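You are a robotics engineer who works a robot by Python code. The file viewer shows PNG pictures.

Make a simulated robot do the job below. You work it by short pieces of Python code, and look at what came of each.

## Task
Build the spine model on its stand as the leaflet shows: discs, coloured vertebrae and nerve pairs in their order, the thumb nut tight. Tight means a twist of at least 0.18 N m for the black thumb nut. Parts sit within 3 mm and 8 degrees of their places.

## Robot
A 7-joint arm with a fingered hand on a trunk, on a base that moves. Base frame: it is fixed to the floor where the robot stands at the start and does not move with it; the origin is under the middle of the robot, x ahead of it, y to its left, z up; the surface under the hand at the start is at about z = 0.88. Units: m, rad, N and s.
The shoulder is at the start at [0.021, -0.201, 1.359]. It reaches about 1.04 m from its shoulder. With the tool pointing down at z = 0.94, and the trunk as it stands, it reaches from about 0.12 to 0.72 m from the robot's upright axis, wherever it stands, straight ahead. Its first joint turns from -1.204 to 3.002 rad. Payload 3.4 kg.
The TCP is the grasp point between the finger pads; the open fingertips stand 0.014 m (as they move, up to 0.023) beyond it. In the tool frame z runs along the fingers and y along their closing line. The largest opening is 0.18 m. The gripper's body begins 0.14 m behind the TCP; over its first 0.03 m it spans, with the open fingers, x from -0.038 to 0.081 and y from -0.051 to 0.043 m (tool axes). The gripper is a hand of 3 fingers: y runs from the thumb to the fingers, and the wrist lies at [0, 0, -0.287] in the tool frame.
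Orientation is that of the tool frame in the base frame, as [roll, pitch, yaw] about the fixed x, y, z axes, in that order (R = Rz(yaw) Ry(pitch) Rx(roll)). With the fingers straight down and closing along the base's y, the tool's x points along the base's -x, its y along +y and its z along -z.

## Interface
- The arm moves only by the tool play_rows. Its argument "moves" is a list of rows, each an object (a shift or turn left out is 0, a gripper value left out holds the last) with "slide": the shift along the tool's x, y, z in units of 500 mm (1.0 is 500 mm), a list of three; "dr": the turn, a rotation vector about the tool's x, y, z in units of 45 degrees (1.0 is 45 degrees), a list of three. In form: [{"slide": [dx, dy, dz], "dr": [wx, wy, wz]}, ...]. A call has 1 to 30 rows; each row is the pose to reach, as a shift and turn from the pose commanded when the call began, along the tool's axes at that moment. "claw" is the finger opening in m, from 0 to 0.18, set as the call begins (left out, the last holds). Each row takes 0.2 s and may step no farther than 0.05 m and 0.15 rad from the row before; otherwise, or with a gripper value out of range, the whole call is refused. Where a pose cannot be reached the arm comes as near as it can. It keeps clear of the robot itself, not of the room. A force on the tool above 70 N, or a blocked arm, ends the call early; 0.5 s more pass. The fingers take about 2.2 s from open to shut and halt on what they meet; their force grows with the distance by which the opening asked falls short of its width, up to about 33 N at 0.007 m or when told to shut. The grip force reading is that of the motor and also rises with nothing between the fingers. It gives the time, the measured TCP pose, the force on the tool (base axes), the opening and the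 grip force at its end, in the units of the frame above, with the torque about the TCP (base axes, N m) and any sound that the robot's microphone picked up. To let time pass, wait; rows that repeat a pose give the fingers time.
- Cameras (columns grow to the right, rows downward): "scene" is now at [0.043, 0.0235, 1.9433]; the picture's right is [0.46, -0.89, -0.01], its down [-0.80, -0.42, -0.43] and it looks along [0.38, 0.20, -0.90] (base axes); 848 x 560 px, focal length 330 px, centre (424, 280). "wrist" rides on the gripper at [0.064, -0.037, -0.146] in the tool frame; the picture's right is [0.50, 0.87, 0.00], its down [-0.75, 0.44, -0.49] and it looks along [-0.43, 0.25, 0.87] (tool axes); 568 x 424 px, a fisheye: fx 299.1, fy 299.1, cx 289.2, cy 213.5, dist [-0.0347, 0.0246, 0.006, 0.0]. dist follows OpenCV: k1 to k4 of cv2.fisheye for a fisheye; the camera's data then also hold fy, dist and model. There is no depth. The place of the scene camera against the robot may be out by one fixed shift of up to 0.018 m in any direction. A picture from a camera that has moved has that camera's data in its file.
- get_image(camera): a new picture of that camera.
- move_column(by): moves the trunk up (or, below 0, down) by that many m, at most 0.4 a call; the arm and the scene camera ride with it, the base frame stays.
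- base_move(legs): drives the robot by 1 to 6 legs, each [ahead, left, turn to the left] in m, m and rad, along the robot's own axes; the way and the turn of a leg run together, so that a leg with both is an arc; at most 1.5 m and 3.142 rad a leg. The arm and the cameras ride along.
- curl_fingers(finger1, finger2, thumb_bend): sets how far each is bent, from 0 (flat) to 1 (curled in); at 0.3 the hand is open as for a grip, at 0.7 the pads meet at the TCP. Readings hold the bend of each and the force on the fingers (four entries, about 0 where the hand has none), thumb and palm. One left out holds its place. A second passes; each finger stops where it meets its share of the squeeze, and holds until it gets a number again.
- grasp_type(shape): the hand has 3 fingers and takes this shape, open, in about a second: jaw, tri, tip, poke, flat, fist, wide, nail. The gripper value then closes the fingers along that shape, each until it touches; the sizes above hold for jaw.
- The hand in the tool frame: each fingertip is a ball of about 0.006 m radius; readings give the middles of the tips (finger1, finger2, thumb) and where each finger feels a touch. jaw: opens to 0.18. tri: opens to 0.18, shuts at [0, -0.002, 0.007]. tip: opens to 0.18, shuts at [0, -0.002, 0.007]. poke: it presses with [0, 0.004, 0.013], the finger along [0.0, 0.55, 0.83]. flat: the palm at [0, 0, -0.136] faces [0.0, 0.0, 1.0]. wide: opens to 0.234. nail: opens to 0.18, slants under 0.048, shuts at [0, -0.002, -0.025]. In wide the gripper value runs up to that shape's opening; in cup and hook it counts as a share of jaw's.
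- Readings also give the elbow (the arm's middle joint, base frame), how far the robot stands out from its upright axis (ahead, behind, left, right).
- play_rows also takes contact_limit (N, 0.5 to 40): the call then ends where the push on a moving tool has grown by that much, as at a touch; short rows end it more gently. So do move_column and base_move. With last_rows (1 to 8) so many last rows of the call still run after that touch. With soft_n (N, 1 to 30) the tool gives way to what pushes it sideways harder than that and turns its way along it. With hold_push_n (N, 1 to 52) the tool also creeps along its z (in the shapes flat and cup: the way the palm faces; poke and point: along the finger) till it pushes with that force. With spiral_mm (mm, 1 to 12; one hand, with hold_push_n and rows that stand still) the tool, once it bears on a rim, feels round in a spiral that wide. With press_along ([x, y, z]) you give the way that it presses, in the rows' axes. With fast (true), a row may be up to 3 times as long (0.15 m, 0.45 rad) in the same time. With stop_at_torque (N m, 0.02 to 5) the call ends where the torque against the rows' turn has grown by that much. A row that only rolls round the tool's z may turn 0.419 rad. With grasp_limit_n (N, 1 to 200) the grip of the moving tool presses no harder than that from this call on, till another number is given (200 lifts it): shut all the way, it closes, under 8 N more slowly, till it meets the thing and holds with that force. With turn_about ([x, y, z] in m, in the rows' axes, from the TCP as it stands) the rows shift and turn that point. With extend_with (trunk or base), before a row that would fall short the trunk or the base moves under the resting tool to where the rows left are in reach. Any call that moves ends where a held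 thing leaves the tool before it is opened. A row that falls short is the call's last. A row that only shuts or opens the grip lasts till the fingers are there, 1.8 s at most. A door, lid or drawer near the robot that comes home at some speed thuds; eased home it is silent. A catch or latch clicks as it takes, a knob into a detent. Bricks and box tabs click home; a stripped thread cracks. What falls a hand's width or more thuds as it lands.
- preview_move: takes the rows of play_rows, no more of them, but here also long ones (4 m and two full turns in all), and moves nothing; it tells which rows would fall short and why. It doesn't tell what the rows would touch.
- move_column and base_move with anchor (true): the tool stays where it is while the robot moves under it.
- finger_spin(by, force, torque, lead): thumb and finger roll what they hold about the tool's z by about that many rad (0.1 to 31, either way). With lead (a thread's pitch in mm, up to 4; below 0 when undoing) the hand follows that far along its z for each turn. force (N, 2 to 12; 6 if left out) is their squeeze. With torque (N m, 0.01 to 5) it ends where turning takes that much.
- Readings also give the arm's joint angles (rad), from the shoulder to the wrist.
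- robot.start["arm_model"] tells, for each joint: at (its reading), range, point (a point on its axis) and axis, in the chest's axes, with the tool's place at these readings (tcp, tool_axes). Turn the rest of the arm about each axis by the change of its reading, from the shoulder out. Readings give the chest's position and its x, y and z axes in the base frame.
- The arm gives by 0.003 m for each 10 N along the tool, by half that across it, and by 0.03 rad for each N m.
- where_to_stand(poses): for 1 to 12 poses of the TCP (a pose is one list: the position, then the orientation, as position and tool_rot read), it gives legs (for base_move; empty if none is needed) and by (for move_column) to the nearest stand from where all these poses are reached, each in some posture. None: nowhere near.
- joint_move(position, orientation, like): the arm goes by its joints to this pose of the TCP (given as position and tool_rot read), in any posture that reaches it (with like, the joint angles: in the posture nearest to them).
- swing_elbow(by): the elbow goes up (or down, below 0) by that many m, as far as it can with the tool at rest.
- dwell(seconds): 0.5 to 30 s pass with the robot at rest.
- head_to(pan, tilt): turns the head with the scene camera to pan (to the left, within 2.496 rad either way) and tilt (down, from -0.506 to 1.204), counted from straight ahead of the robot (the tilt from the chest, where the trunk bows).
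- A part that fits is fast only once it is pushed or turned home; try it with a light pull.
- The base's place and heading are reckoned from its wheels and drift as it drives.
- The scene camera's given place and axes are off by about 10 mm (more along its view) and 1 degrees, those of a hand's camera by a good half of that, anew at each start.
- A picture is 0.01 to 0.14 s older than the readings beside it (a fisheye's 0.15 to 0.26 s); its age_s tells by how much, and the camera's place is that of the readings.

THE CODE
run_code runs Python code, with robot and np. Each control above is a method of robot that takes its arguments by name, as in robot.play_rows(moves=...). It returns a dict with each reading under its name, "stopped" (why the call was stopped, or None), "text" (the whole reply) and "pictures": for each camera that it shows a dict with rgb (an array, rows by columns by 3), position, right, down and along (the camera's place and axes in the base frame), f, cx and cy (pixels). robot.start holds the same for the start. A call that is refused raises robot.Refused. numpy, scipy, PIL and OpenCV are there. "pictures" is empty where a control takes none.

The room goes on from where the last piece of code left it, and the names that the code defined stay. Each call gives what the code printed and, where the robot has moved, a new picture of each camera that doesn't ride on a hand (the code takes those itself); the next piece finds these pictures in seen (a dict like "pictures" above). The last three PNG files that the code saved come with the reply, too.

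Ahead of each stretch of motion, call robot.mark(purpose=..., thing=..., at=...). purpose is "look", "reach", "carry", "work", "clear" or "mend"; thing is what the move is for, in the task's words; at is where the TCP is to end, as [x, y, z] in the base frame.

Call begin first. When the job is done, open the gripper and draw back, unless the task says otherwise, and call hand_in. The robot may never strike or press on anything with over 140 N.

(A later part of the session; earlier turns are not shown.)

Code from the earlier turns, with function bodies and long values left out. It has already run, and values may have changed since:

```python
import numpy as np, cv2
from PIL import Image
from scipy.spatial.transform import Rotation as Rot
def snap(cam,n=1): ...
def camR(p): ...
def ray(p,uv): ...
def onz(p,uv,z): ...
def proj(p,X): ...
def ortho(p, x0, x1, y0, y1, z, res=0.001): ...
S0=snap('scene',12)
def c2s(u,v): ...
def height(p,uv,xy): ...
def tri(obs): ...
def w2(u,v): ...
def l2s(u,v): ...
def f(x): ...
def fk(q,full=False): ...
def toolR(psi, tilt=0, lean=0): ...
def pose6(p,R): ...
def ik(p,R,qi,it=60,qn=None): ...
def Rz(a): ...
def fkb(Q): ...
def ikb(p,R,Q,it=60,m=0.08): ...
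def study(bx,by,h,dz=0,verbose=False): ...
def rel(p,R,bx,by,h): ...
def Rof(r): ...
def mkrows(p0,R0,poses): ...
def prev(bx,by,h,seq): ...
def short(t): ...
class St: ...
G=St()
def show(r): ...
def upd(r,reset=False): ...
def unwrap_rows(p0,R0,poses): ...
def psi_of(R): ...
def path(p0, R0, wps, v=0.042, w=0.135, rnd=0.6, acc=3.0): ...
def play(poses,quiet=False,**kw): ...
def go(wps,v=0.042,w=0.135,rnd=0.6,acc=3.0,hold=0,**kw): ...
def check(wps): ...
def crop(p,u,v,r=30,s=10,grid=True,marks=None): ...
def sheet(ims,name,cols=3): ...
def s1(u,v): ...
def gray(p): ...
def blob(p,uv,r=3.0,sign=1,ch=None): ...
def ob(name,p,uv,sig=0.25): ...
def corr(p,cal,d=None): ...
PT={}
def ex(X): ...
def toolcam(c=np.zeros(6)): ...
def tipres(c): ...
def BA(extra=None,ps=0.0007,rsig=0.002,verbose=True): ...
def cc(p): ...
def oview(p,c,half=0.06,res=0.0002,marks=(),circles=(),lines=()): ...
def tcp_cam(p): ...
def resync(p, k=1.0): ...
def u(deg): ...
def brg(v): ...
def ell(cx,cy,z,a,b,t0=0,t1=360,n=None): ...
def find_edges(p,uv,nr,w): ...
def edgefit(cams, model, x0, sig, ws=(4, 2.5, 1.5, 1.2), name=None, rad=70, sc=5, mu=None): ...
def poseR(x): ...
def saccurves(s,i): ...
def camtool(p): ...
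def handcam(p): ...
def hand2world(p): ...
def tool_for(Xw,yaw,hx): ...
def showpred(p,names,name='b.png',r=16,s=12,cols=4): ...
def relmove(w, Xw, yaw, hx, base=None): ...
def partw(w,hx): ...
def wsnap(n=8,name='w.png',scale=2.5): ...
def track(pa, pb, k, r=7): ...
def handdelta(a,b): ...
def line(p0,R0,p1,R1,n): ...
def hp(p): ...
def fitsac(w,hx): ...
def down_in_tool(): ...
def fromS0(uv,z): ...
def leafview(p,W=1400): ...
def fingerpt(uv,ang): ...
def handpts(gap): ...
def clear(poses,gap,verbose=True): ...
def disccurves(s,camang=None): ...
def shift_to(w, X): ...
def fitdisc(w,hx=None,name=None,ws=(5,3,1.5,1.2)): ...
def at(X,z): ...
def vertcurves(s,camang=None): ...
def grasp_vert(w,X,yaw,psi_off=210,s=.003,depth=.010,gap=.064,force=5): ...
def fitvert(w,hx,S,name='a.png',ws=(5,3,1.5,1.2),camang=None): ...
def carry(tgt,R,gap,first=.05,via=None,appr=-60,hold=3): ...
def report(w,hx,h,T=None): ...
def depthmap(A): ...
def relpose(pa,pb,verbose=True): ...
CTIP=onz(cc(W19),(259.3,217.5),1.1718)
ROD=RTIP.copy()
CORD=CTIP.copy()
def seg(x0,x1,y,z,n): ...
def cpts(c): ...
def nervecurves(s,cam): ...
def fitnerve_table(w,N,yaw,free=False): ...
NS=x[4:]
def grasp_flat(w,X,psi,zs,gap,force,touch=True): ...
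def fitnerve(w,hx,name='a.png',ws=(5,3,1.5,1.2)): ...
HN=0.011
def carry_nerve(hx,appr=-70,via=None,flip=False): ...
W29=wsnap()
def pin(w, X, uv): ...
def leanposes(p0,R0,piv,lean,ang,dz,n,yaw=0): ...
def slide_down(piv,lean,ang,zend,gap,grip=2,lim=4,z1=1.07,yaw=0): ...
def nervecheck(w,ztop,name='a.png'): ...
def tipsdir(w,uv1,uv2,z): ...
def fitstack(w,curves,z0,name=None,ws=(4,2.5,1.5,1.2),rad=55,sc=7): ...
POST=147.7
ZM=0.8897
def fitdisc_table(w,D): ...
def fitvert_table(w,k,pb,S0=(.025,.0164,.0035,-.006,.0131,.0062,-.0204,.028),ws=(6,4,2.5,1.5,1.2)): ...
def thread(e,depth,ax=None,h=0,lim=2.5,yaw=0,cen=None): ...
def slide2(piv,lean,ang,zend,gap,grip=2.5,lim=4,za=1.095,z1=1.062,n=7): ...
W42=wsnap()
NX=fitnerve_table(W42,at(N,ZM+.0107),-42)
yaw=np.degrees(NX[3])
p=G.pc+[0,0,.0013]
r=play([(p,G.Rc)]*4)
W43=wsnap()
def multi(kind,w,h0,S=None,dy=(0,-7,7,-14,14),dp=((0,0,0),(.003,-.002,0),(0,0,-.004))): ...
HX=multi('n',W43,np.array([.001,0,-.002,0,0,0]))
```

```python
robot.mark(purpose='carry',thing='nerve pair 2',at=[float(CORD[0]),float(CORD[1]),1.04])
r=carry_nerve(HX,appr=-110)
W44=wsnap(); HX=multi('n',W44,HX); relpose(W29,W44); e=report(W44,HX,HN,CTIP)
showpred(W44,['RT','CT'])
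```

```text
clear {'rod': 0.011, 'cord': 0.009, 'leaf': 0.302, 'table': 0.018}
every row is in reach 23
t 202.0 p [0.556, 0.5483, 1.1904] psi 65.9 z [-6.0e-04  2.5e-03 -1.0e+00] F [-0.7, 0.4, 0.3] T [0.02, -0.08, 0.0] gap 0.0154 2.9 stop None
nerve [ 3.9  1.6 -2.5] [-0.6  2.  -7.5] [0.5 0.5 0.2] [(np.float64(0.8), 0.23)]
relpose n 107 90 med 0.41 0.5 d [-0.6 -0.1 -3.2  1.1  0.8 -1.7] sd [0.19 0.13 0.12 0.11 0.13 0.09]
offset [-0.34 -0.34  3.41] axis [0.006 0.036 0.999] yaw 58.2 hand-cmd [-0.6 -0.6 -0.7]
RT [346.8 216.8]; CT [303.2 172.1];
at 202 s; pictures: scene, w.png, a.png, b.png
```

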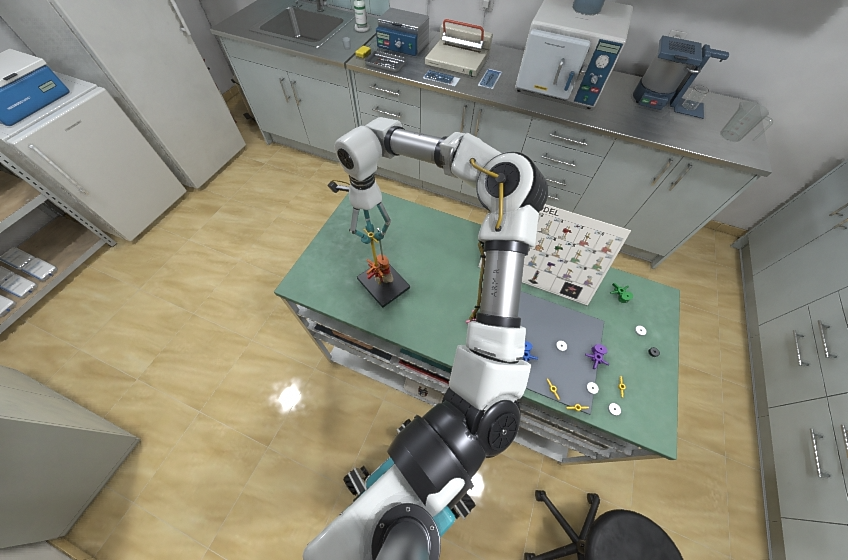

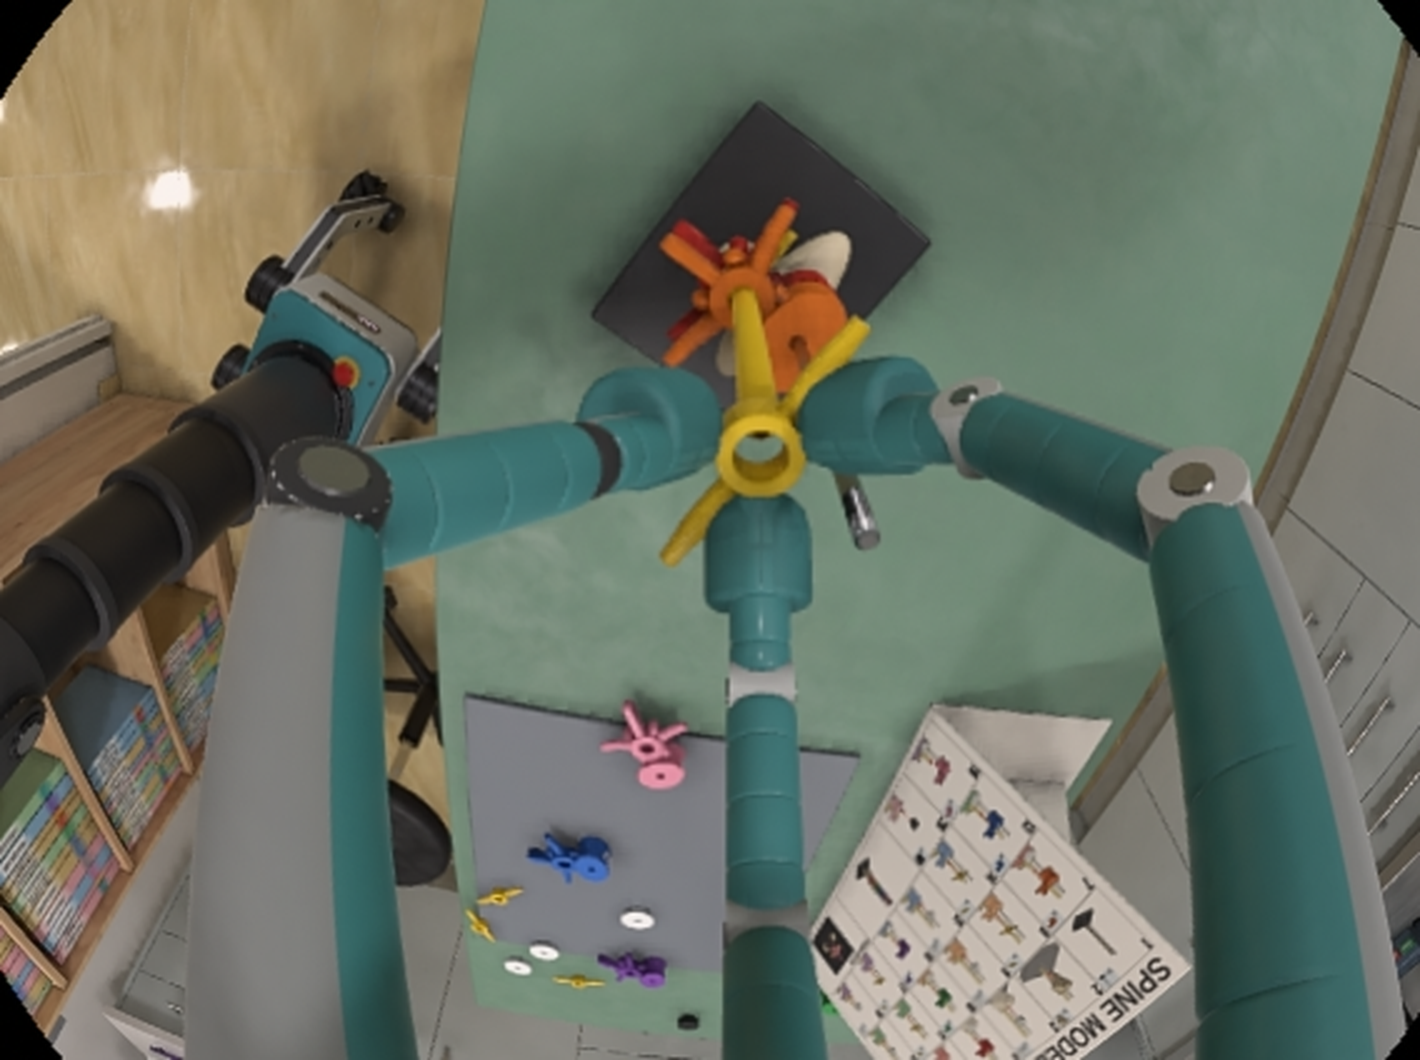

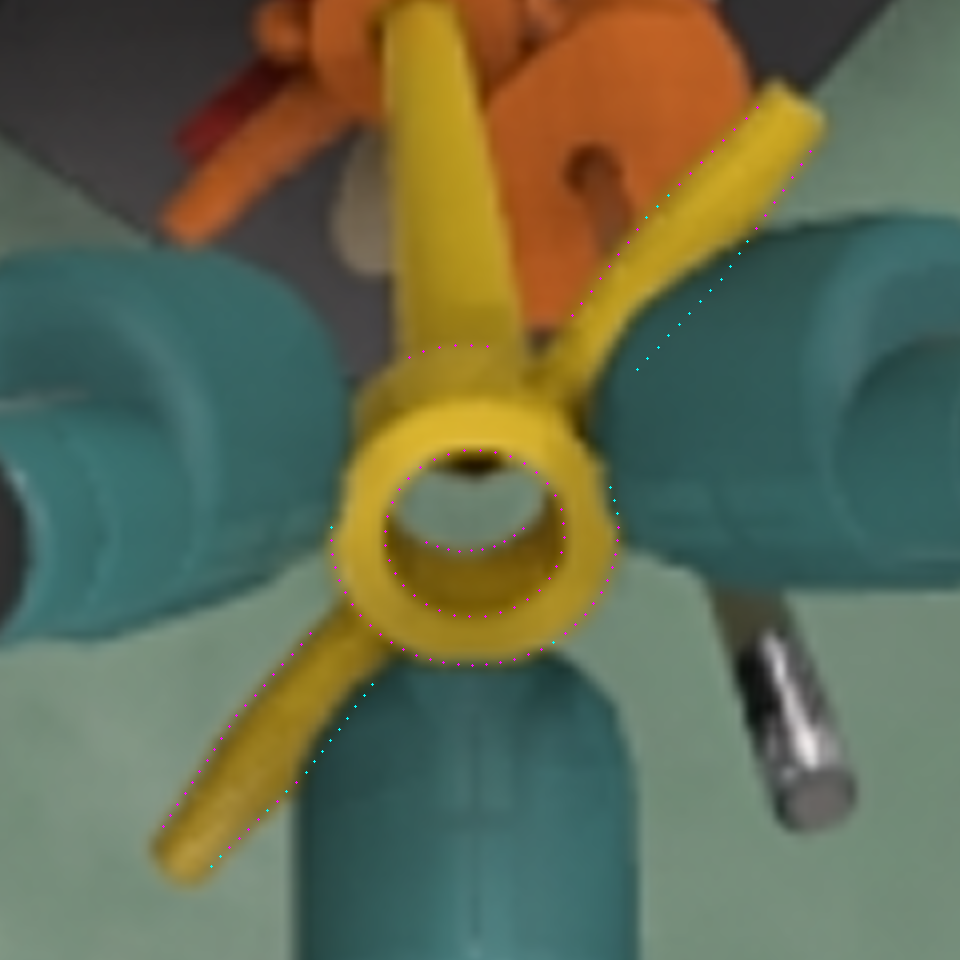

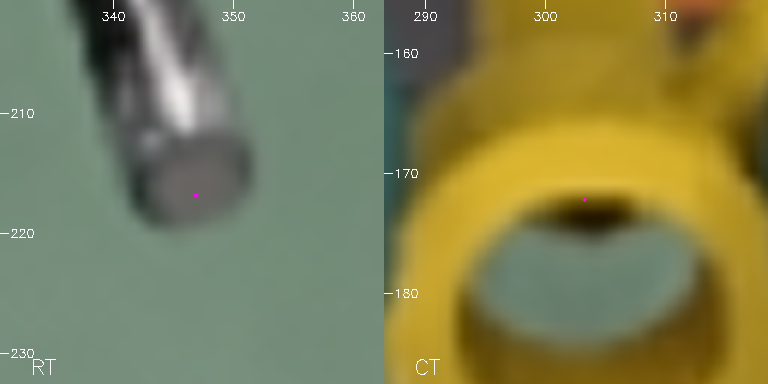

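```python
r=thread(e,.025,yaw=-.5)
if not r['stopped']:
    r=slide2([HX[0],-HX[1],.008],POST,12,1.036,.016,grip=2.2,lim=3.5,za=1.095,z1=1.062,n=6)
W45=wsnap()
```

```text
t 204.4 p [0.5562, 0.5492, 1.1608] psi 65.5 z [-0.0014 -0.0016 -1.    ] F [-0.8, 0.0, -0.1] T [-0.01, -0.01, -0.03] gap 0.0155 2.6 stop None
clear {'rod': 0.009, 'cord': 0.001, 'leaf': 0.385, 'table': 0.138}
every row is in reach
time_s: 210.3
position: [0.5539, 0.5507, 1.0417]
tool_rot: [2.937, 0.024, 1.141]
ft_force: [0.0, 1.3, 0.0]
wrist_torque: [-0.05, -0.01, 0.02]
finger_gap: 0.0163
finger_force: 2.1
shape: jaw
bend: [0.66, 0.68, 0.66]
finger forces: [2.6, 1.1, 0.0, 0.0, 2.1, 0.1]
fingertips: [[0.0138, 0.0078, 0.0068], [-0.0086, 0.0059, 0.0067], [0.0002, -0.0148, 0.0073]]
touch: [[0.0115, 0.005, 0.0062], [-0.0038, 0.0024, 0.0069], [0.0019, -0.0097, 0.0073]]
joint angles: [-0.972, 2.478, 0.464, 1.442, -1.152, 1.093, -1.265]
elbow: [0.4652, 0.276, 1.5089]
joints allow a turn about the tool's z of: [4.363, -1.745]
trunk travel left (down, up): [-0.464, 0.079]
robot x, y, heading: [-0.0567, 0.2534, 1.008]
stands out: [0.659, 0.284, 0.259, 0.515]
chest position: [-0.0459, 0.2525, 1.3579]
chest axes: [[0.5309, 0.8474, -0.0063], [-0.8474, 0.5309, 0.0047], [0.0073, 0.0029, 1.0]]
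head pan, tilt: [-0.719, 1.051]
stopped in row 16: the force on the tool changed by as much as was asked; the commanded pose now lies on the row's line, as far along as the tool got
t 210.3 p [0.5539, 0.5507, 1.0417] psi 65.4 z [ 0.1749 -0.106  -0.9789] F [0.0, 1.3, 0.0] T [-0.05, -0.01, 0.02] gap 0.0163 2.1 stop stopped in row 16: the force on the tool changed by as much as was asked; the commanded pose now lies on the row's line, as far along as the tool got
[2.6, 1.1, 0.0, 0.0, 2.1, 0.1] [[0.0138, 0.0078, 0.0068], [-0.0086, 0.0059, 0.0067], [0.0002, -0.0148, 0.0073]]
at 210 s; pictures: scene, w.png
```

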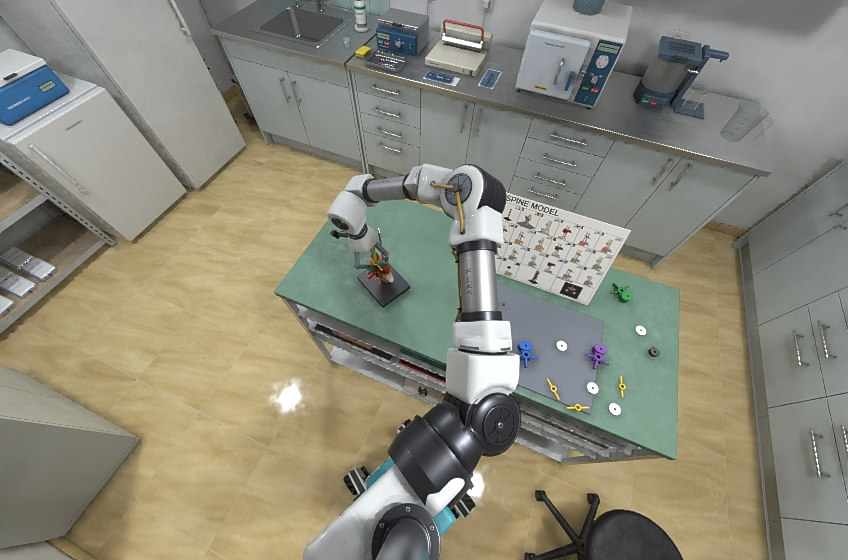

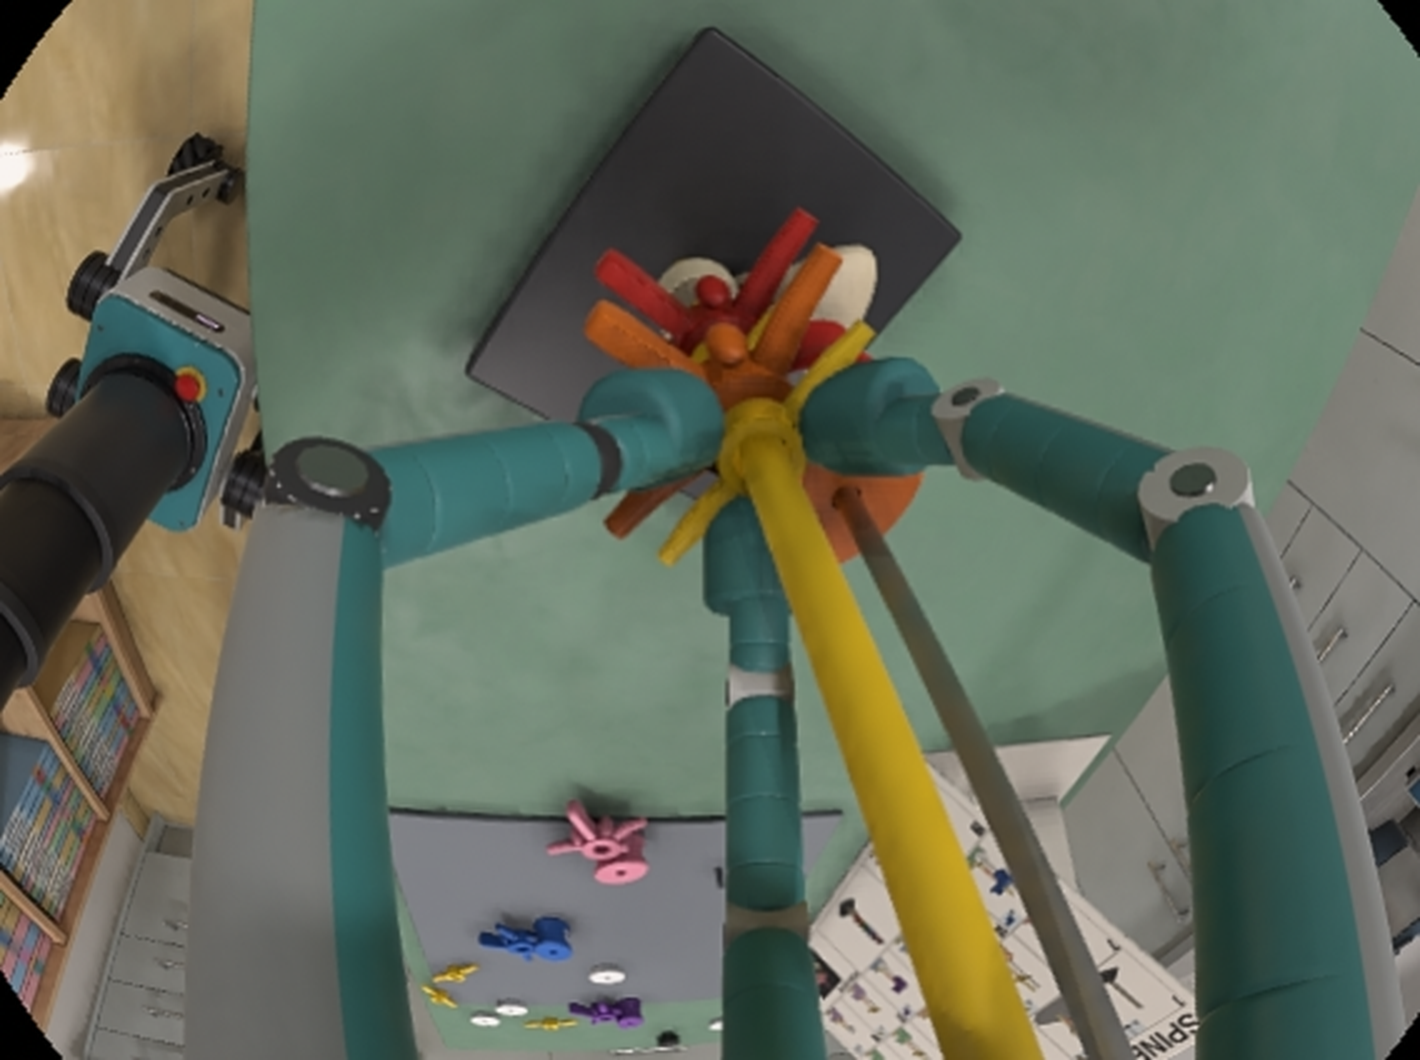

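```python
robot.mark(purpose='clear',thing='nerve pair 2',at=[float(CORD[0]),float(CORD[1]),1.23])
p0=G.pc.copy();R0=G.Rc.copy()
ps=[(p0+[0,0,z],R0) for z in (0,.001,.005,.015,.03,.042,.045,.045)];clear(ps,.036)
r=play(ps,claw=.034)
W46=wsnap()
def nerve_angle(w,ztop,name='a.png'):
    c=cc(w);best=None
    for d in (0,-6,6,-12,12):
      for dz in (0,):
        m=lambda x,i:(Rz(x[3]),x[:3],nervecurves(NS,Rz(-x[3])@(c['position']-x[:3])))
        x,sdv,info=edgefit([c],m,np.r_[at(CORD,ztop+dz),np.radians(POST-90+d)],[.002,.002,.001,.1],ws=(5,3,1.5,1.2),name='tmp.png',rad=55,sc=8)
        if best is None or info[0][0]>best[0]: best=(info[0][0],x,G.ims[0])
    sheet([best[2]],name,1);x=best[1];print('fit',best[0],'off',((x[:2]-CORD[:2])*1000).round(1),'z %.4f'%x[2],'turn %.1f'%(np.degrees(x[3])-POST+90));return x
x=nerve_angle(W46,1.0385)
```

```text
clear {'rod': 0.012, 'cord': 0.009, 'leaf': 0.382, 'table': 0.142}
t 213.1 p [0.5541, 0.5491, 1.0866] psi 65.4 z [ 0.1745 -0.1069 -0.9788] F [-0.7, -0.8, -0.2] T [0.04, -0.02, 0.0] gap 0.0343 0.2 stop None
fit 0.62 off [ 0.9 -0.9] z 1.0386 turn 4.8
at 213 s; pictures: scene, w.png, tmp.png, a.png
```

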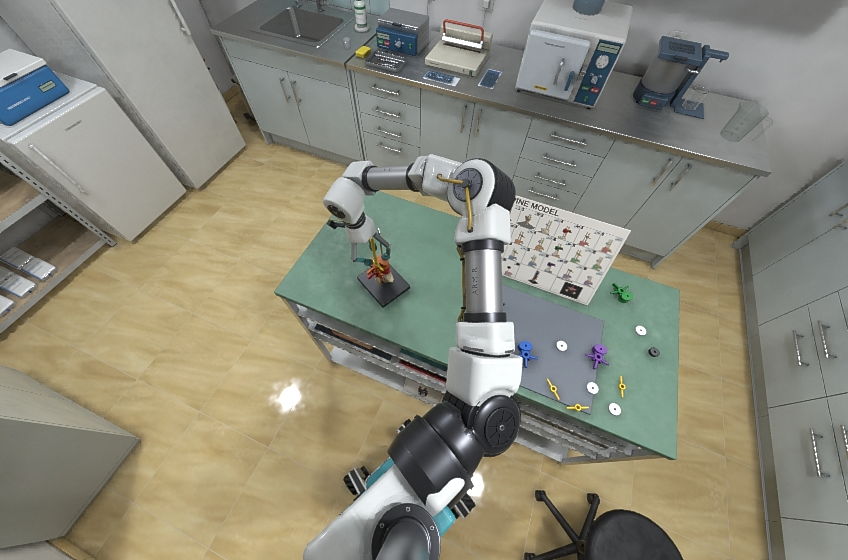

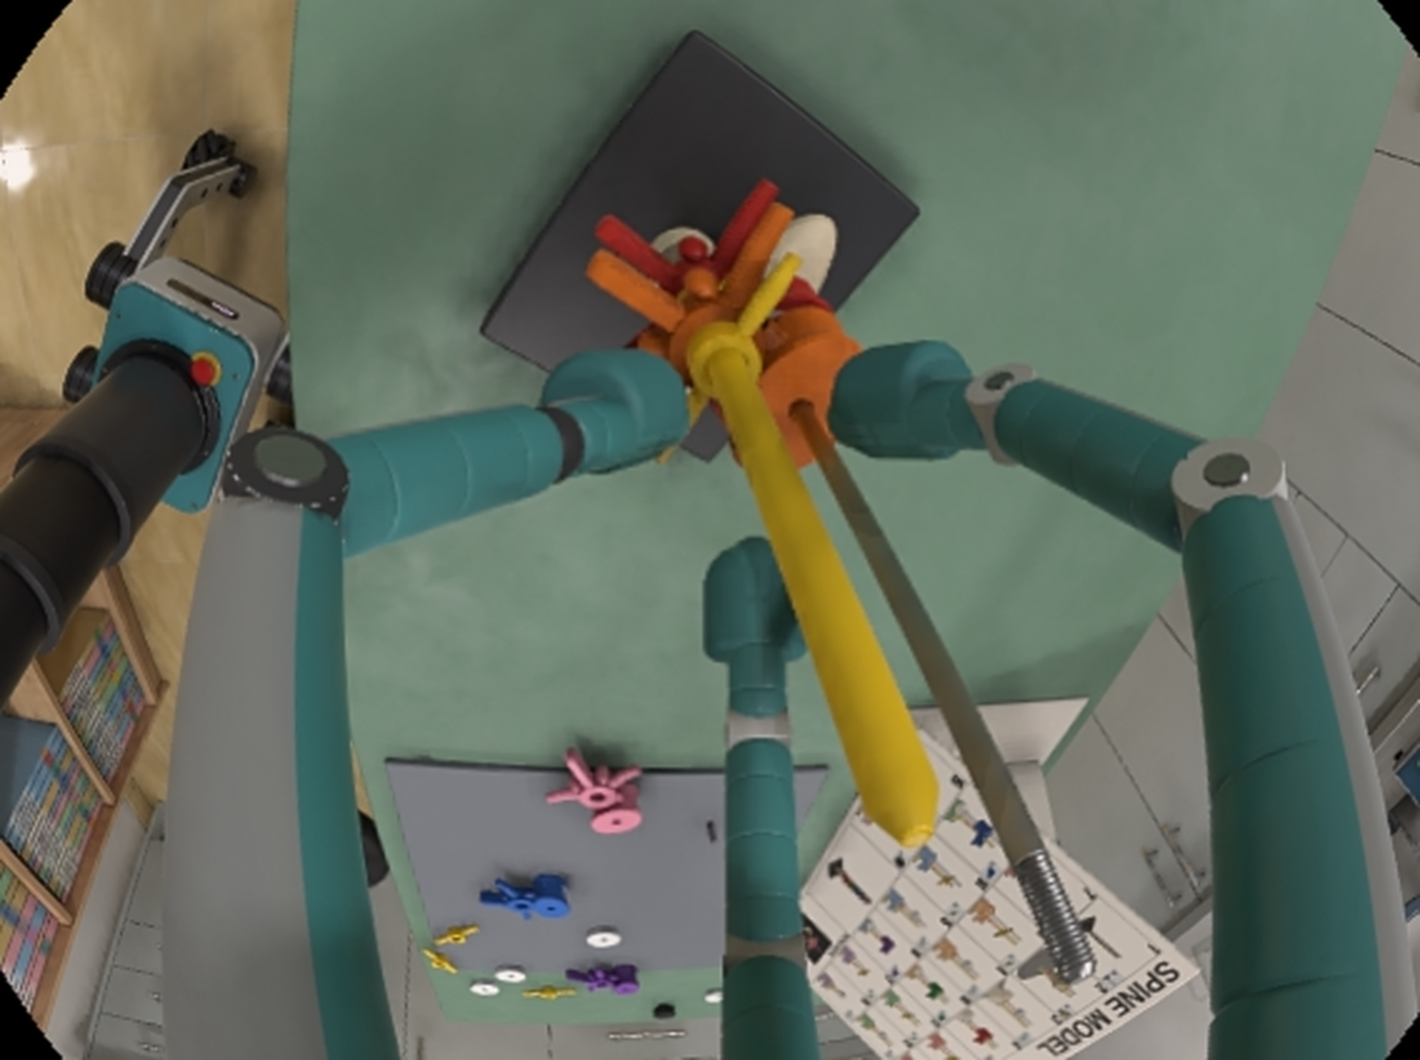

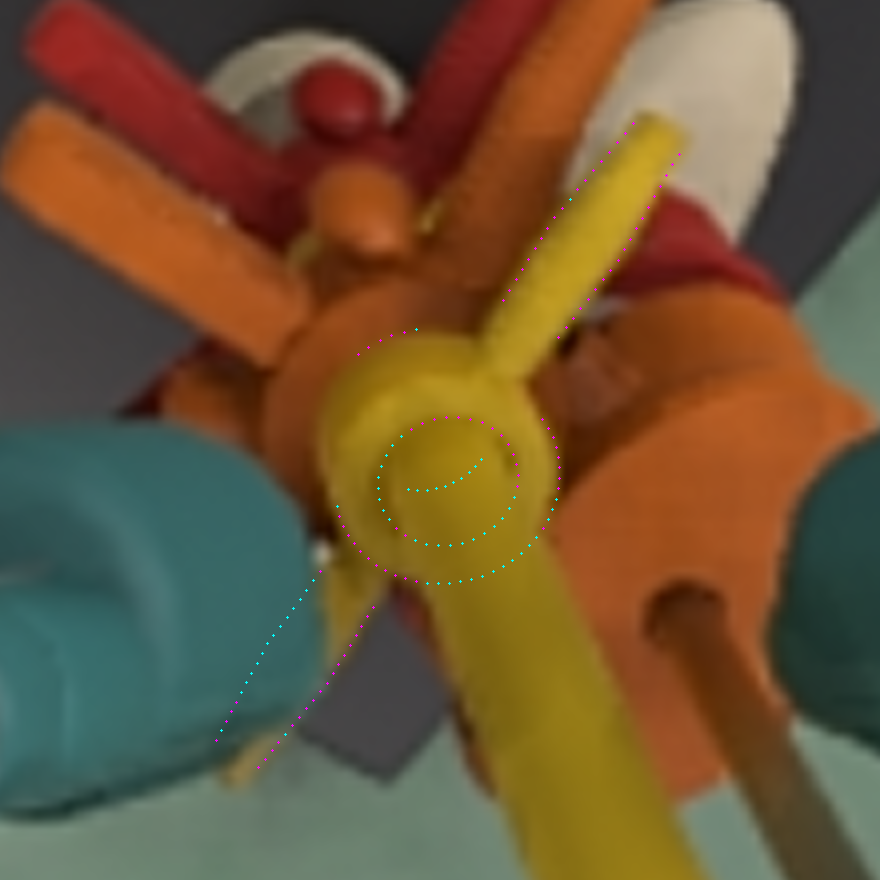

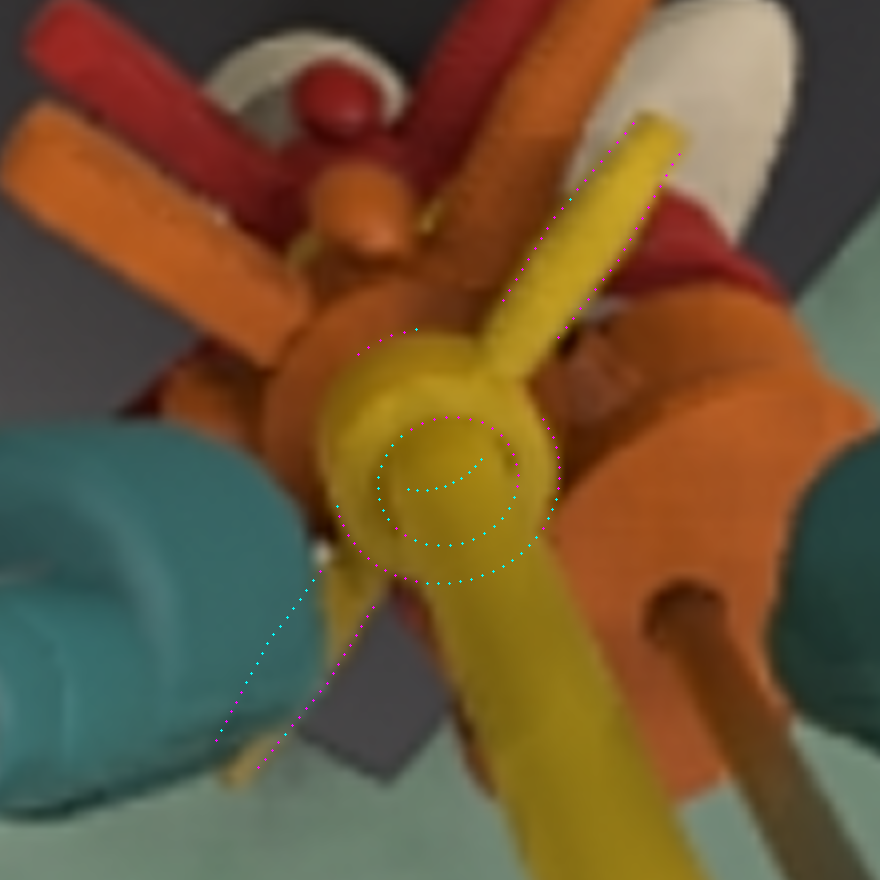

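```python
def pose6(X,psi): 
    return [float(v) for v in np.r_[X,Rot.from_matrix(toolR(psi)).as_euler('xyz')]]
P=dict(green=pose6(at(PT['green'],.903),252),green_h=pose6(at(PT['green'],.97),252),n3=pose6(at(PT['n3'],.903),400),n4=pose6(at(PT['n4'],.903),290),
 blue=pose6(at(PT['blue'],.912),400),d6=pose6(at(PT['d6'],.895),330),nut=pose6(at(PT['nut'],.897),330),d5=pose6(at(PT['d5'],.895),330),
 rodhi=pose6(at(ROD,1.25),358),rodlo=pose6(at(ROD,1.06),358),cordhi=pose6(at(CORD,1.23),418),cordlo=pose6(at(CORD,1.07),418))
print(robot.where_to_stand(poses=list(P.values()))['text'])
print(robot.where_to_stand(poses=[v for k,v in P.items() if k not in('n3','n4')])['text'])
print(robot.where_to_stand(poses=[P['green'],P['green_h']])['text'])
print(robot.start['arm_model'])
for n in ['fk','ik','reach','FK','IK','armfk','solveik']:
    if n in globals(): print(n,globals()[n])
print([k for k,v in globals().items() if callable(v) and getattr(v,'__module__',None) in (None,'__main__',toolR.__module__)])
```

```text
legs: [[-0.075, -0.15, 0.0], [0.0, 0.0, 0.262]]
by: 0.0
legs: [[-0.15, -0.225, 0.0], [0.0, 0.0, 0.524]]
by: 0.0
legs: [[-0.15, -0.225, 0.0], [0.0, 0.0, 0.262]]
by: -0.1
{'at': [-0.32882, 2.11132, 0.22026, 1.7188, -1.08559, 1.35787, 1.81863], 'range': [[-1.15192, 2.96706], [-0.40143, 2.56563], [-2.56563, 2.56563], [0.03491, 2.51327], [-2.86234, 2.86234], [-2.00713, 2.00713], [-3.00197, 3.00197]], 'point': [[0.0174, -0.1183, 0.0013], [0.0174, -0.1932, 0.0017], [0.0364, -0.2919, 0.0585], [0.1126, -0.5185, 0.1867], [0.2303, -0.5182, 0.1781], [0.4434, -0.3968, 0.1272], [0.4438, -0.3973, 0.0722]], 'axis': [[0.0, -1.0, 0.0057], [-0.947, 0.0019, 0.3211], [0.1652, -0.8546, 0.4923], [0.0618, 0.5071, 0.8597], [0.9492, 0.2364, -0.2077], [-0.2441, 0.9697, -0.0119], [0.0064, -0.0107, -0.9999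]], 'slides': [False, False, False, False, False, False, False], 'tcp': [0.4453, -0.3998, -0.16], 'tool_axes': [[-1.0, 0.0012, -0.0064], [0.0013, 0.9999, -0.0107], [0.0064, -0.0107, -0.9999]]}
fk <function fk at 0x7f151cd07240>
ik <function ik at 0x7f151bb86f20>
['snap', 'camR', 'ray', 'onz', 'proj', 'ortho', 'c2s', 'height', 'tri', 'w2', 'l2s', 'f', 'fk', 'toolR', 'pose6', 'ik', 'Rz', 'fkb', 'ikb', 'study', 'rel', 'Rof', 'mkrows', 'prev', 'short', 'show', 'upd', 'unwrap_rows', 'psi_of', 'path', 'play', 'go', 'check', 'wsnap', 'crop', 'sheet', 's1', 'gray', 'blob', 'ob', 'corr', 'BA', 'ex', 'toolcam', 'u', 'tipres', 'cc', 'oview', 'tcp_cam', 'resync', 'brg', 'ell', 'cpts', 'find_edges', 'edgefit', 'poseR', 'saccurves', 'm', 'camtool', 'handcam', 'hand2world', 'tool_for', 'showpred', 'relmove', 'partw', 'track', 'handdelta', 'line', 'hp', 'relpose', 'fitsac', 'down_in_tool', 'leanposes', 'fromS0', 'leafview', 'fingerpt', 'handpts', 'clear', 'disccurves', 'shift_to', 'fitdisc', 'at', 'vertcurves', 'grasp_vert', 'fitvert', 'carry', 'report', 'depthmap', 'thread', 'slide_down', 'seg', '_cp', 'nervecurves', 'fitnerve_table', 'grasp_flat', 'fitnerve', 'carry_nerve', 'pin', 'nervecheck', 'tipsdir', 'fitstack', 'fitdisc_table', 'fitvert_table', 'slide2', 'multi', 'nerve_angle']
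at 213 s; pictures: scene
```

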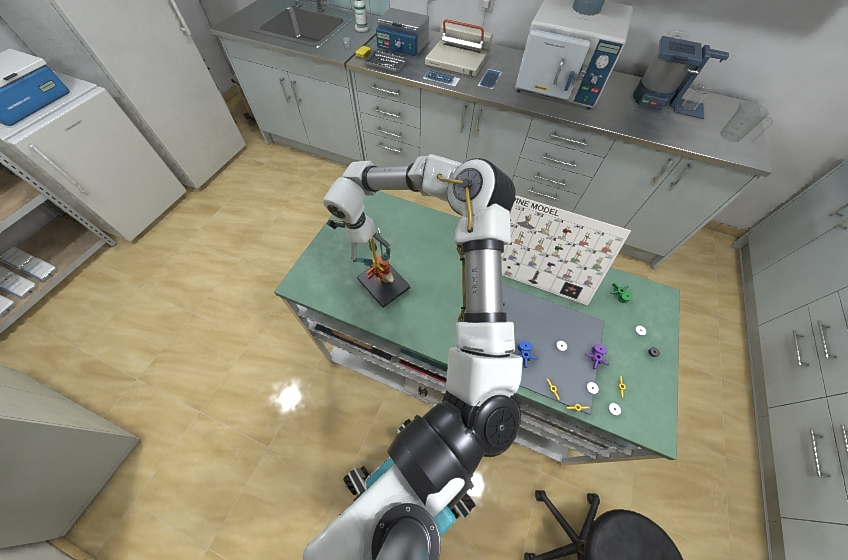

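```python
B=np.array([-.0567,.2534,0]);H=1.008
for uv,z in (((215,150),.05),((232,180),.04),((105,275),.08),((80,375),.08),((275,320),.25),((125,285),.25)):
    X=onz(cc(W46),w2(*uv),z);print(uv,X.round(3),(Rz(-H)@(X-B)).round(3))
S=snap('scene',4)
Image.fromarray(S['rgb'][270:560,260:720]).resize((1380,870),Image.LANCZOS).save('a.png')
Image.fromarray(S0['rgb']).save('b.png')
print(robot.start['text'])
```

```text
(215, 150) [-0.087  0.539  0.05 ] [0.226 0.178 0.05 ]
(232, 180) [-0.065  0.484  0.04 ] [0.191 0.13  0.04 ]
(105, 275) [-0.326  0.364  0.08 ] [-0.05   0.287  0.08 ]
(80, 375) [-0.441  0.185  0.08 ] [-0.263  0.289  0.08 ]
(275, 320) [0.081 0.305 0.25 ] [ 0.117 -0.089  0.25 ]
(125, 285) [-0.166  0.383  0.25 ] [0.052 0.161 0.25 ]
time_s: 0.0
position: [0.4502, -0.414, 1.1912]
tool_rot: [-3.14, 0.0, 3.14]
ft_force: [0.2, 1.1, -0.4]
wrist_torque: [-0.01, -0.03, -0.03]
finger_gap: 0.1801
finger_force: 0.0
shape: jaw
bend: [0.3, 0.3, 0.3]
finger forces: [0.1, 0.0, 0.0, 0.0, 0.0, 0.1]
fingertips: [[0.0834, 0.0482, 0.0068], [-0.0827, 0.0483, 0.0073], [0.0005, -0.0959, 0.0073]]
joint angles: [-0.328, 2.112, 0.22, 1.719, -1.086, 1.358, 1.819]
elbow: [0.1159, -0.5279, 1.5396]
trunk travel left (down, up): [-0.465, 0.077]
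robot x, y, heading: [0.0005, 0.0023, -0.004]
stands out: [0.543, 0.256, 0.239, 0.615]
chest position: [0.0038, -0.007, 1.3593]
chest axes: [[1.0, 0.0, -0.0051], [0.0, 1.0, 0.0057], [0.0051, -0.0057, 1.0]]
head pan, tilt: [0.48, 1.133]
at 213 s; pictures: a.png, b.png
```

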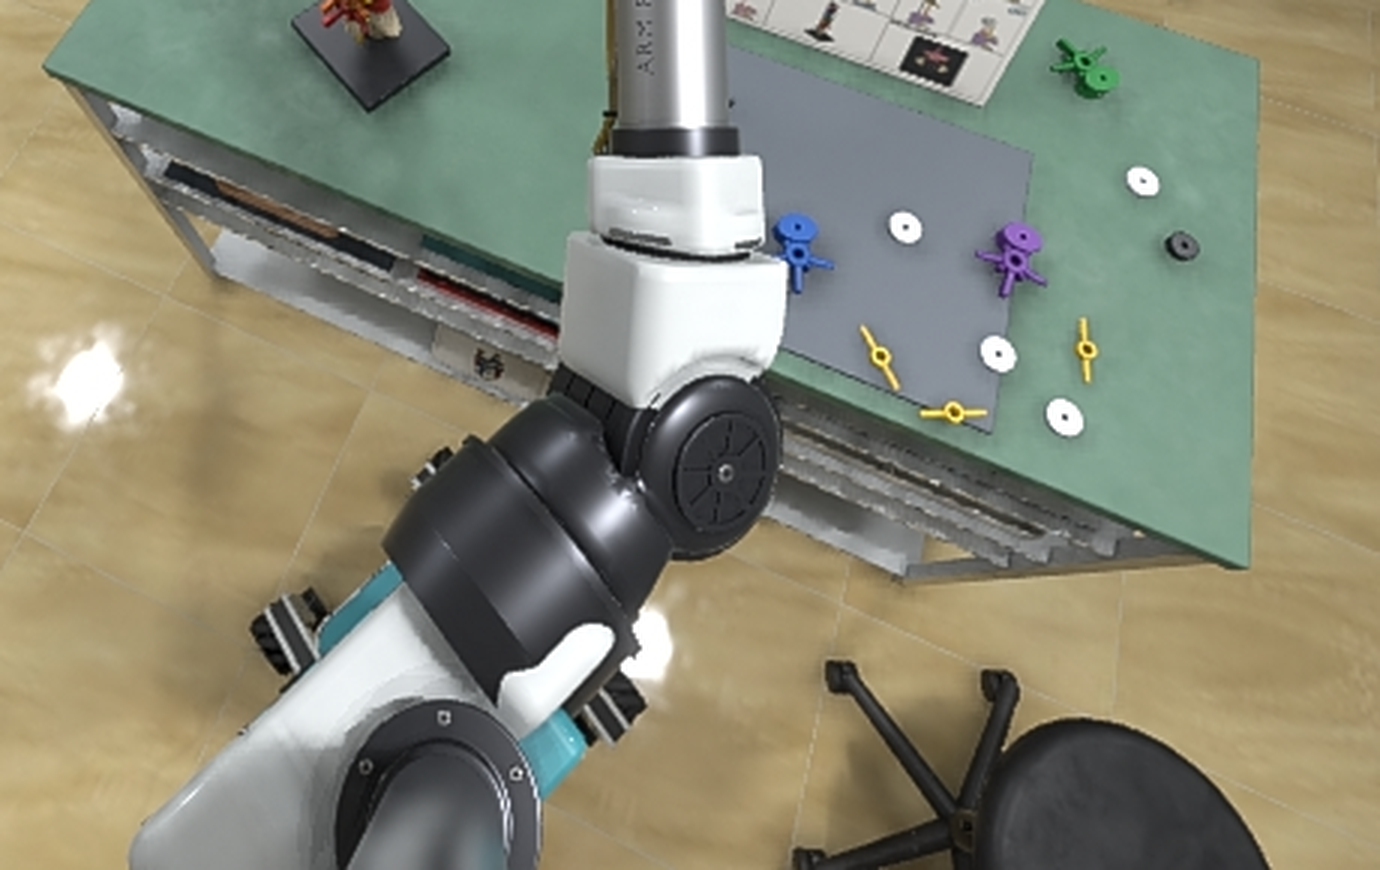

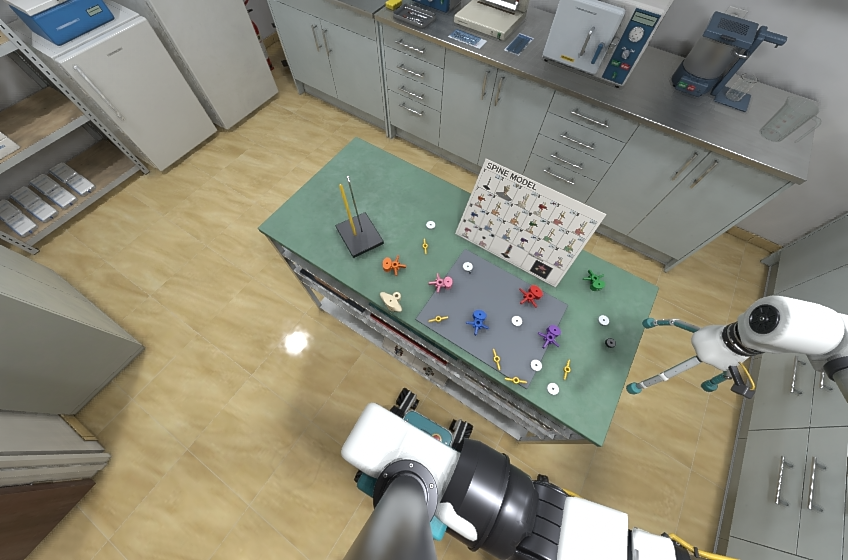

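```python
def prevc(c,seq):
    bx,by,h=c;b0=G.r['robot x, y, heading'];M=Rz(b0[2]-h)
    P=[(M@(np.array(p)-[bx,by,0])+[b0[0],b0[1],0],M@R) for p,R in seq]
    return robot.preview_move(moves=unwrap_rows(G.pc,G.Rc,P))['text'].split('\n')[0]
rodseq=[(at(ROD+.15*u(-80),1.24),toolR(358)),(at(ROD,1.25),toolR(358)),(at(ROD,1.06),toolR(358)),(at(ROD,1.25),toolR(358))]
cordseq=[(at(ROD+.15*u(-80),1.24),toolR(418)),(at(CORD,1.23),toolR(418)),(at(CORD,1.07),toolR(418)),(at(CORD,1.23),toolR(418))]
def pick(k,psi,z): return [(at(PT[k],1.0),toolR(psi)),(at(PT[k],z),toolR(psi)),(at(PT[k],1.0),toolR(psi))]
mid=[(np.array([.55,.2,1.2]),toolR(350))]
for c in [(0.03,.11,1.27),(0.01,.13,1.15),(-.01,.15,1.1),(0.02,.10,1.3),(0.02,.12,1.4)]:
    sh=np.r_[c[:2],0]+Rz(c[2])@[.021,-.201,0];print(c,sh.round(3),{k:round(float(np.linalg.norm((PT[k]-sh)[:2])),3) for k in('green','n3','n4','blue','RT')})
    for nm,seq in dict(green=mid+pick('green',252,.903)+mid+rodseq,n3=mid+pick('n3',400,.903)+mid+cordseq,n4=mid+pick('n4',290,.903)+mid+cordseq,blue=mid+pick('blue',400,.912)+mid+rodseq).items():
        print('   ',nm,prevc(c,seq)[:260])
```

```text
(0.03, 0.11, 1.27) [0.228 0.071 0.   ] {'green': 0.683, 'n3': 0.223, 'n4': 0.273, 'blue': 0.257, 'RT': 0.585}
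    green every row is in reach
    n3 would fall short: row 2, 3, 4, 5 (row 2: joint 2, 4 at its end (1 is at the shoulder); short by 0.199 m and 0.419 rad; another posture of the arm reaches the last pose; with extend_with the robot looks for a place from which the rows are in reach)
    n4 would fall short: row 2, 3, 4, 5 (row 2: joint 2, 4, 6 at its end (1 is at the shoulder); short by 0.275 m and 0.593 rad; another posture of the arm reaches the last pose; with extend_with the robot looks for a place from which the rows are in reach)
    blue every row is in reach
(0.01, 0.13, 1.15) [0.202 0.067 0.   ] {'green': 0.703, 'n3': 0.238, 'n4': 0.281, 'blue': 0.282, 'RT': 0.604}
    green every row is in reach
    n3 would fall short: row 2, 5 (row 2: joint 1, 4 at its end (1 is at the shoulder); short by 0.113 m and 0.244 rad; another posture of the arm reaches the last pose; with extend_with the robot looks for a place from which the rows are in reach)
    n4 every row is in reach
    blue every row is in reach
(-0.01, 0.15, 1.1) [0.179 0.078 0.   ] {'green': 0.728, 'n3': 0.262, 'n4': 0.302, 'blue': 0.307, 'RT': 0.611}
    green every row is in reach
    n3 every row is in reach
    n4 every row is in reach
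    blue every row is in reach
(0.02, 0.1, 1.3) [0.219 0.066 0.   ] {'green': 0.688, 'n3': 0.226, 'n4': 0.273, 'blue': 0.265, 'RT': 0.593}
    green every row is in reach
    n3 would fall short: row 2, 3, 4, 5 (row 2: joint 2, 4, 6 at its end (1 is at the shoulder); short by 0.199 m and 0.419 rad; another posture of the arm reaches the last pose; with extend_with the robot looks for a place from which the rows are in reach)
    n4 would fall short: row 2, 3, 4, 5 (row 2: joint 2, 4, 6 at its end (1 is at the shoulder); short by 0.276 m and 0.593 rad; another posture of the arm reaches the last pose; with extend_with the robot looks for a place from which the rows are in reach)
    blue every row is in reach
(0.02, 0.12, 1.4) [0.222 0.107 0.   ] {'green': 0.71, 'n3': 0.256, 'n4': 0.309, 'blue': 0.275, 'RT': 0.561}
    green would fall short: row 2, 3, 4, 5 (row 2: joint 2, 6 at its end (1 is at the shoulder); short by 0.392 m and 1.117 rad; another posture of the arm reaches the last pose; with extend_with the robot looks for a place from which the rows are in reach)
    n3 would fall short: row 2, 3, 4, 5 (row 2: joint 2, 6 at its end (1 is at the shoulder); short by 0.261 m and 0.559 rad; another posture of the arm reaches the last pose; with extend_with the robot looks for a place from which the rows are in reach)
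    n4 would fall short: row 2, 3, 4, 5 (row 2: joint 2, 6 at its end (1 is at the shoulder); short by 0.339 m and 0.733 rad; another posture of the arm reaches the last pose; with extend_with the robot looks for a place from which the rows are in reach)
    blue would fall short: row 2, 3, 4, 5 (row 2: joint 2 at its end (1 is at the shoulder); short by 0.14 m and 0.436 rad; another posture of the arm reaches the last pose; with extend_with the robot looks for a place from which the rows are in reach)
at 213 s; pictures: scene
```

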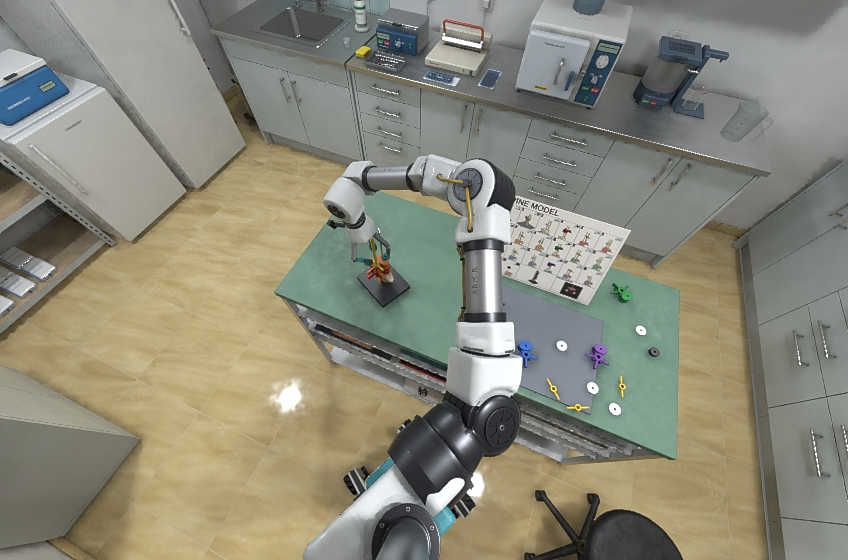

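```python
mid2=[(np.array([.58,.0,1.1]),toolR(330))]
for c in [(-.005,.155,1.008),(-.015,.15,1.008),(-.015,.14,1.008),(0.003,.165,1.008),(-.01,.165,1.008),(-.02,.16,1.008),(-.005,.145,1.008)]:
    sh=np.r_[c[:2],0]+Rz(c[2])@[.021,-.201,0];print(c,sh.round(3),{k:round(float(np.linalg.norm((PT[k]-sh)[:2])),3) for k in('green','n3','n4','blue','RT')})
    out=[]
    for nm,seq in dict(green=mid+pick('green',252,.903)+mid+rodseq,n3=mid+[(at(PT['n3'],z),toolR(400)) for z in(.94,.903,.94)]+mid+cordseq,n4=mid+[(at(PT['n4'],z),toolR(290)) for z in(.94,.903,.94)]+mid+cordseq,blue=mid+pick('blue',400,.912)+mid+rodseq,n5=mid+pick('n5',363,.895)+mid+cordseq,d5=mid+pick('d5',330,.895)+mid+rodseq).items():
        t=prevc(c,seq);out.append(nm+': '+('ok' if t.startswith('every') else t[17:130]))
    print('   ',out)
```

```text
(-0.005, 0.155, 1.008) [0.176 0.066 0.   ] {'green': 0.723, 'n3': 0.256, 'n4': 0.293, 'blue': 0.306, 'RT': 0.621}
    ['green: ok', 'n3: ok', 'n4: ok', 'blue: ok', 'n5: ok', 'd5: ok']
(-0.015, 0.15, 1.008) [0.166 0.061 0.   ] {'green': 0.729, 'n3': 0.26, 'n4': 0.294, 'blue': 0.315, 'RT': 0.632}
    ['green: ok', 'n3: ok', 'n4: ok', 'blue: ok', 'n5: ok', 'd5: ok']
(-0.015, 0.14, 1.008) [0.166 0.051 0.   ] {'green': 0.724, 'n3': 0.254, 'n4': 0.286, 'blue': 0.314, 'RT': 0.639}
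    ['green: ok', 'n3: ok', 'n4: ok', 'blue: ok', 'n5: ok', 'd5: ok']
(0.003, 0.165, 1.008) [0.184 0.076 0.   ] {'green': 0.722, 'n3': 0.256, 'n4': 0.297, 'blue': 0.301, 'RT': 0.609}
    ['green: ok', 'n3: ok', 'n4: ok', 'blue: ok', 'n5: ok', 'd5: ok']
(-0.01, 0.165, 1.008) [0.171 0.076 0.   ] {'green': 0.733, 'n3': 0.266, 'n4': 0.304, 'blue': 0.313, 'RT': 0.617}
    ['green: ok', 'n3: ok', 'n4: ok', 'blue: ok', 'n5: ok', 'd5: ok']
(-0.02, 0.16, 1.008) [0.161 0.071 0.   ] {'green': 0.739, 'n3': 0.27, 'n4': 0.305, 'blue': 0.322, 'RT': 0.628}
    ['green: ok', 'n3: ok', 'n4: ok', 'blue: ok', 'n5: ok', 'd5: ok']
(-0.005, 0.145, 1.008) [0.176 0.056 0.   ] {'green': 0.718, 'n3': 0.249, 'n4': 0.285, 'blue': 0.305, 'RT': 0.629}
    ['green: ok', 'n3: ok', 'n4: ok', 'blue: ok', 'n5: ok', 'd5: ok']
at 213 s; pictures: scene
```

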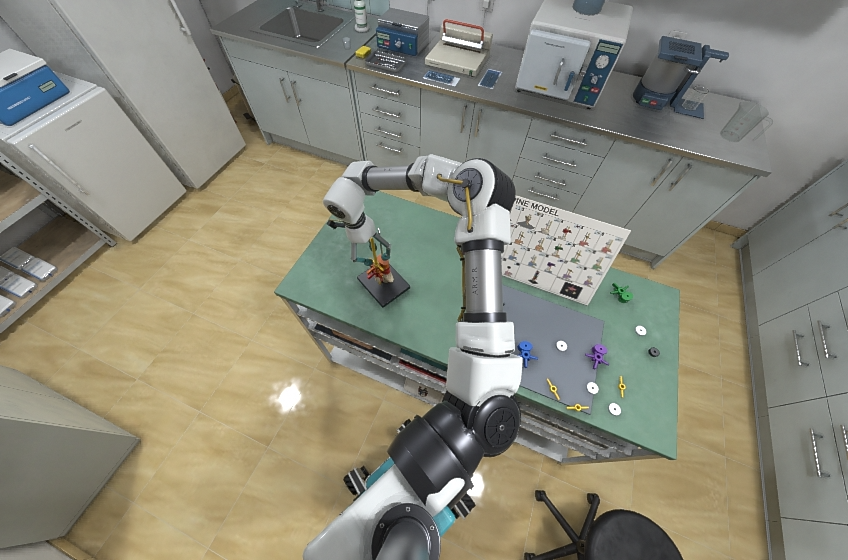

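```python
NB=np.array([-.012,.153]);b0=np.array(G.r['robot x, y, heading']);dB=np.r_[NB-b0[:2],0]
p0=G.pc.copy();R0=G.Rc.copy();Rg=toolR(350);hov=at(PT['d3'],.962)-dB
wp=[(at(p0,1.17),R0),(at(p0,1.232),toolR(420,3,POST)),(at(CORD+.09*u(-100),1.225),toolR(405)),(hov+[0.005,.03,.04],Rg),(hov,Rg)]
ps=path(p0,R0,wp,rnd=.35);print(len(ps));c=clear(ps,.036);t=check(wp);print(t);assert c>.003 and t.startswith('every')
robot.mark(purpose='reach',thing='disc 3',at=[float(PT['d3'][0]),float(PT['d3'][1]),.903])
r=play(ps+[ps[-1]]*2,claw=.036)
W47=wsnap();SA=snap('scene',8);SA.update(kind='s',st=1)
```

```text
21
clear {'rod': 0.017, 'cord': 0.01, 'leaf': 0.233, 'table': 0.067}
every row is in reach
t 218.7 p [0.4781, -0.0166, 0.9632] psi 349.9 z [-3.0e-04 -1.6e-03 -1.0e+00] F [0.3, 0.2, -0.4] T [0.02, 0.02, 0.04] gap 0.0363 0.1 stop None
at 219 s; pictures: scene, w.png
```

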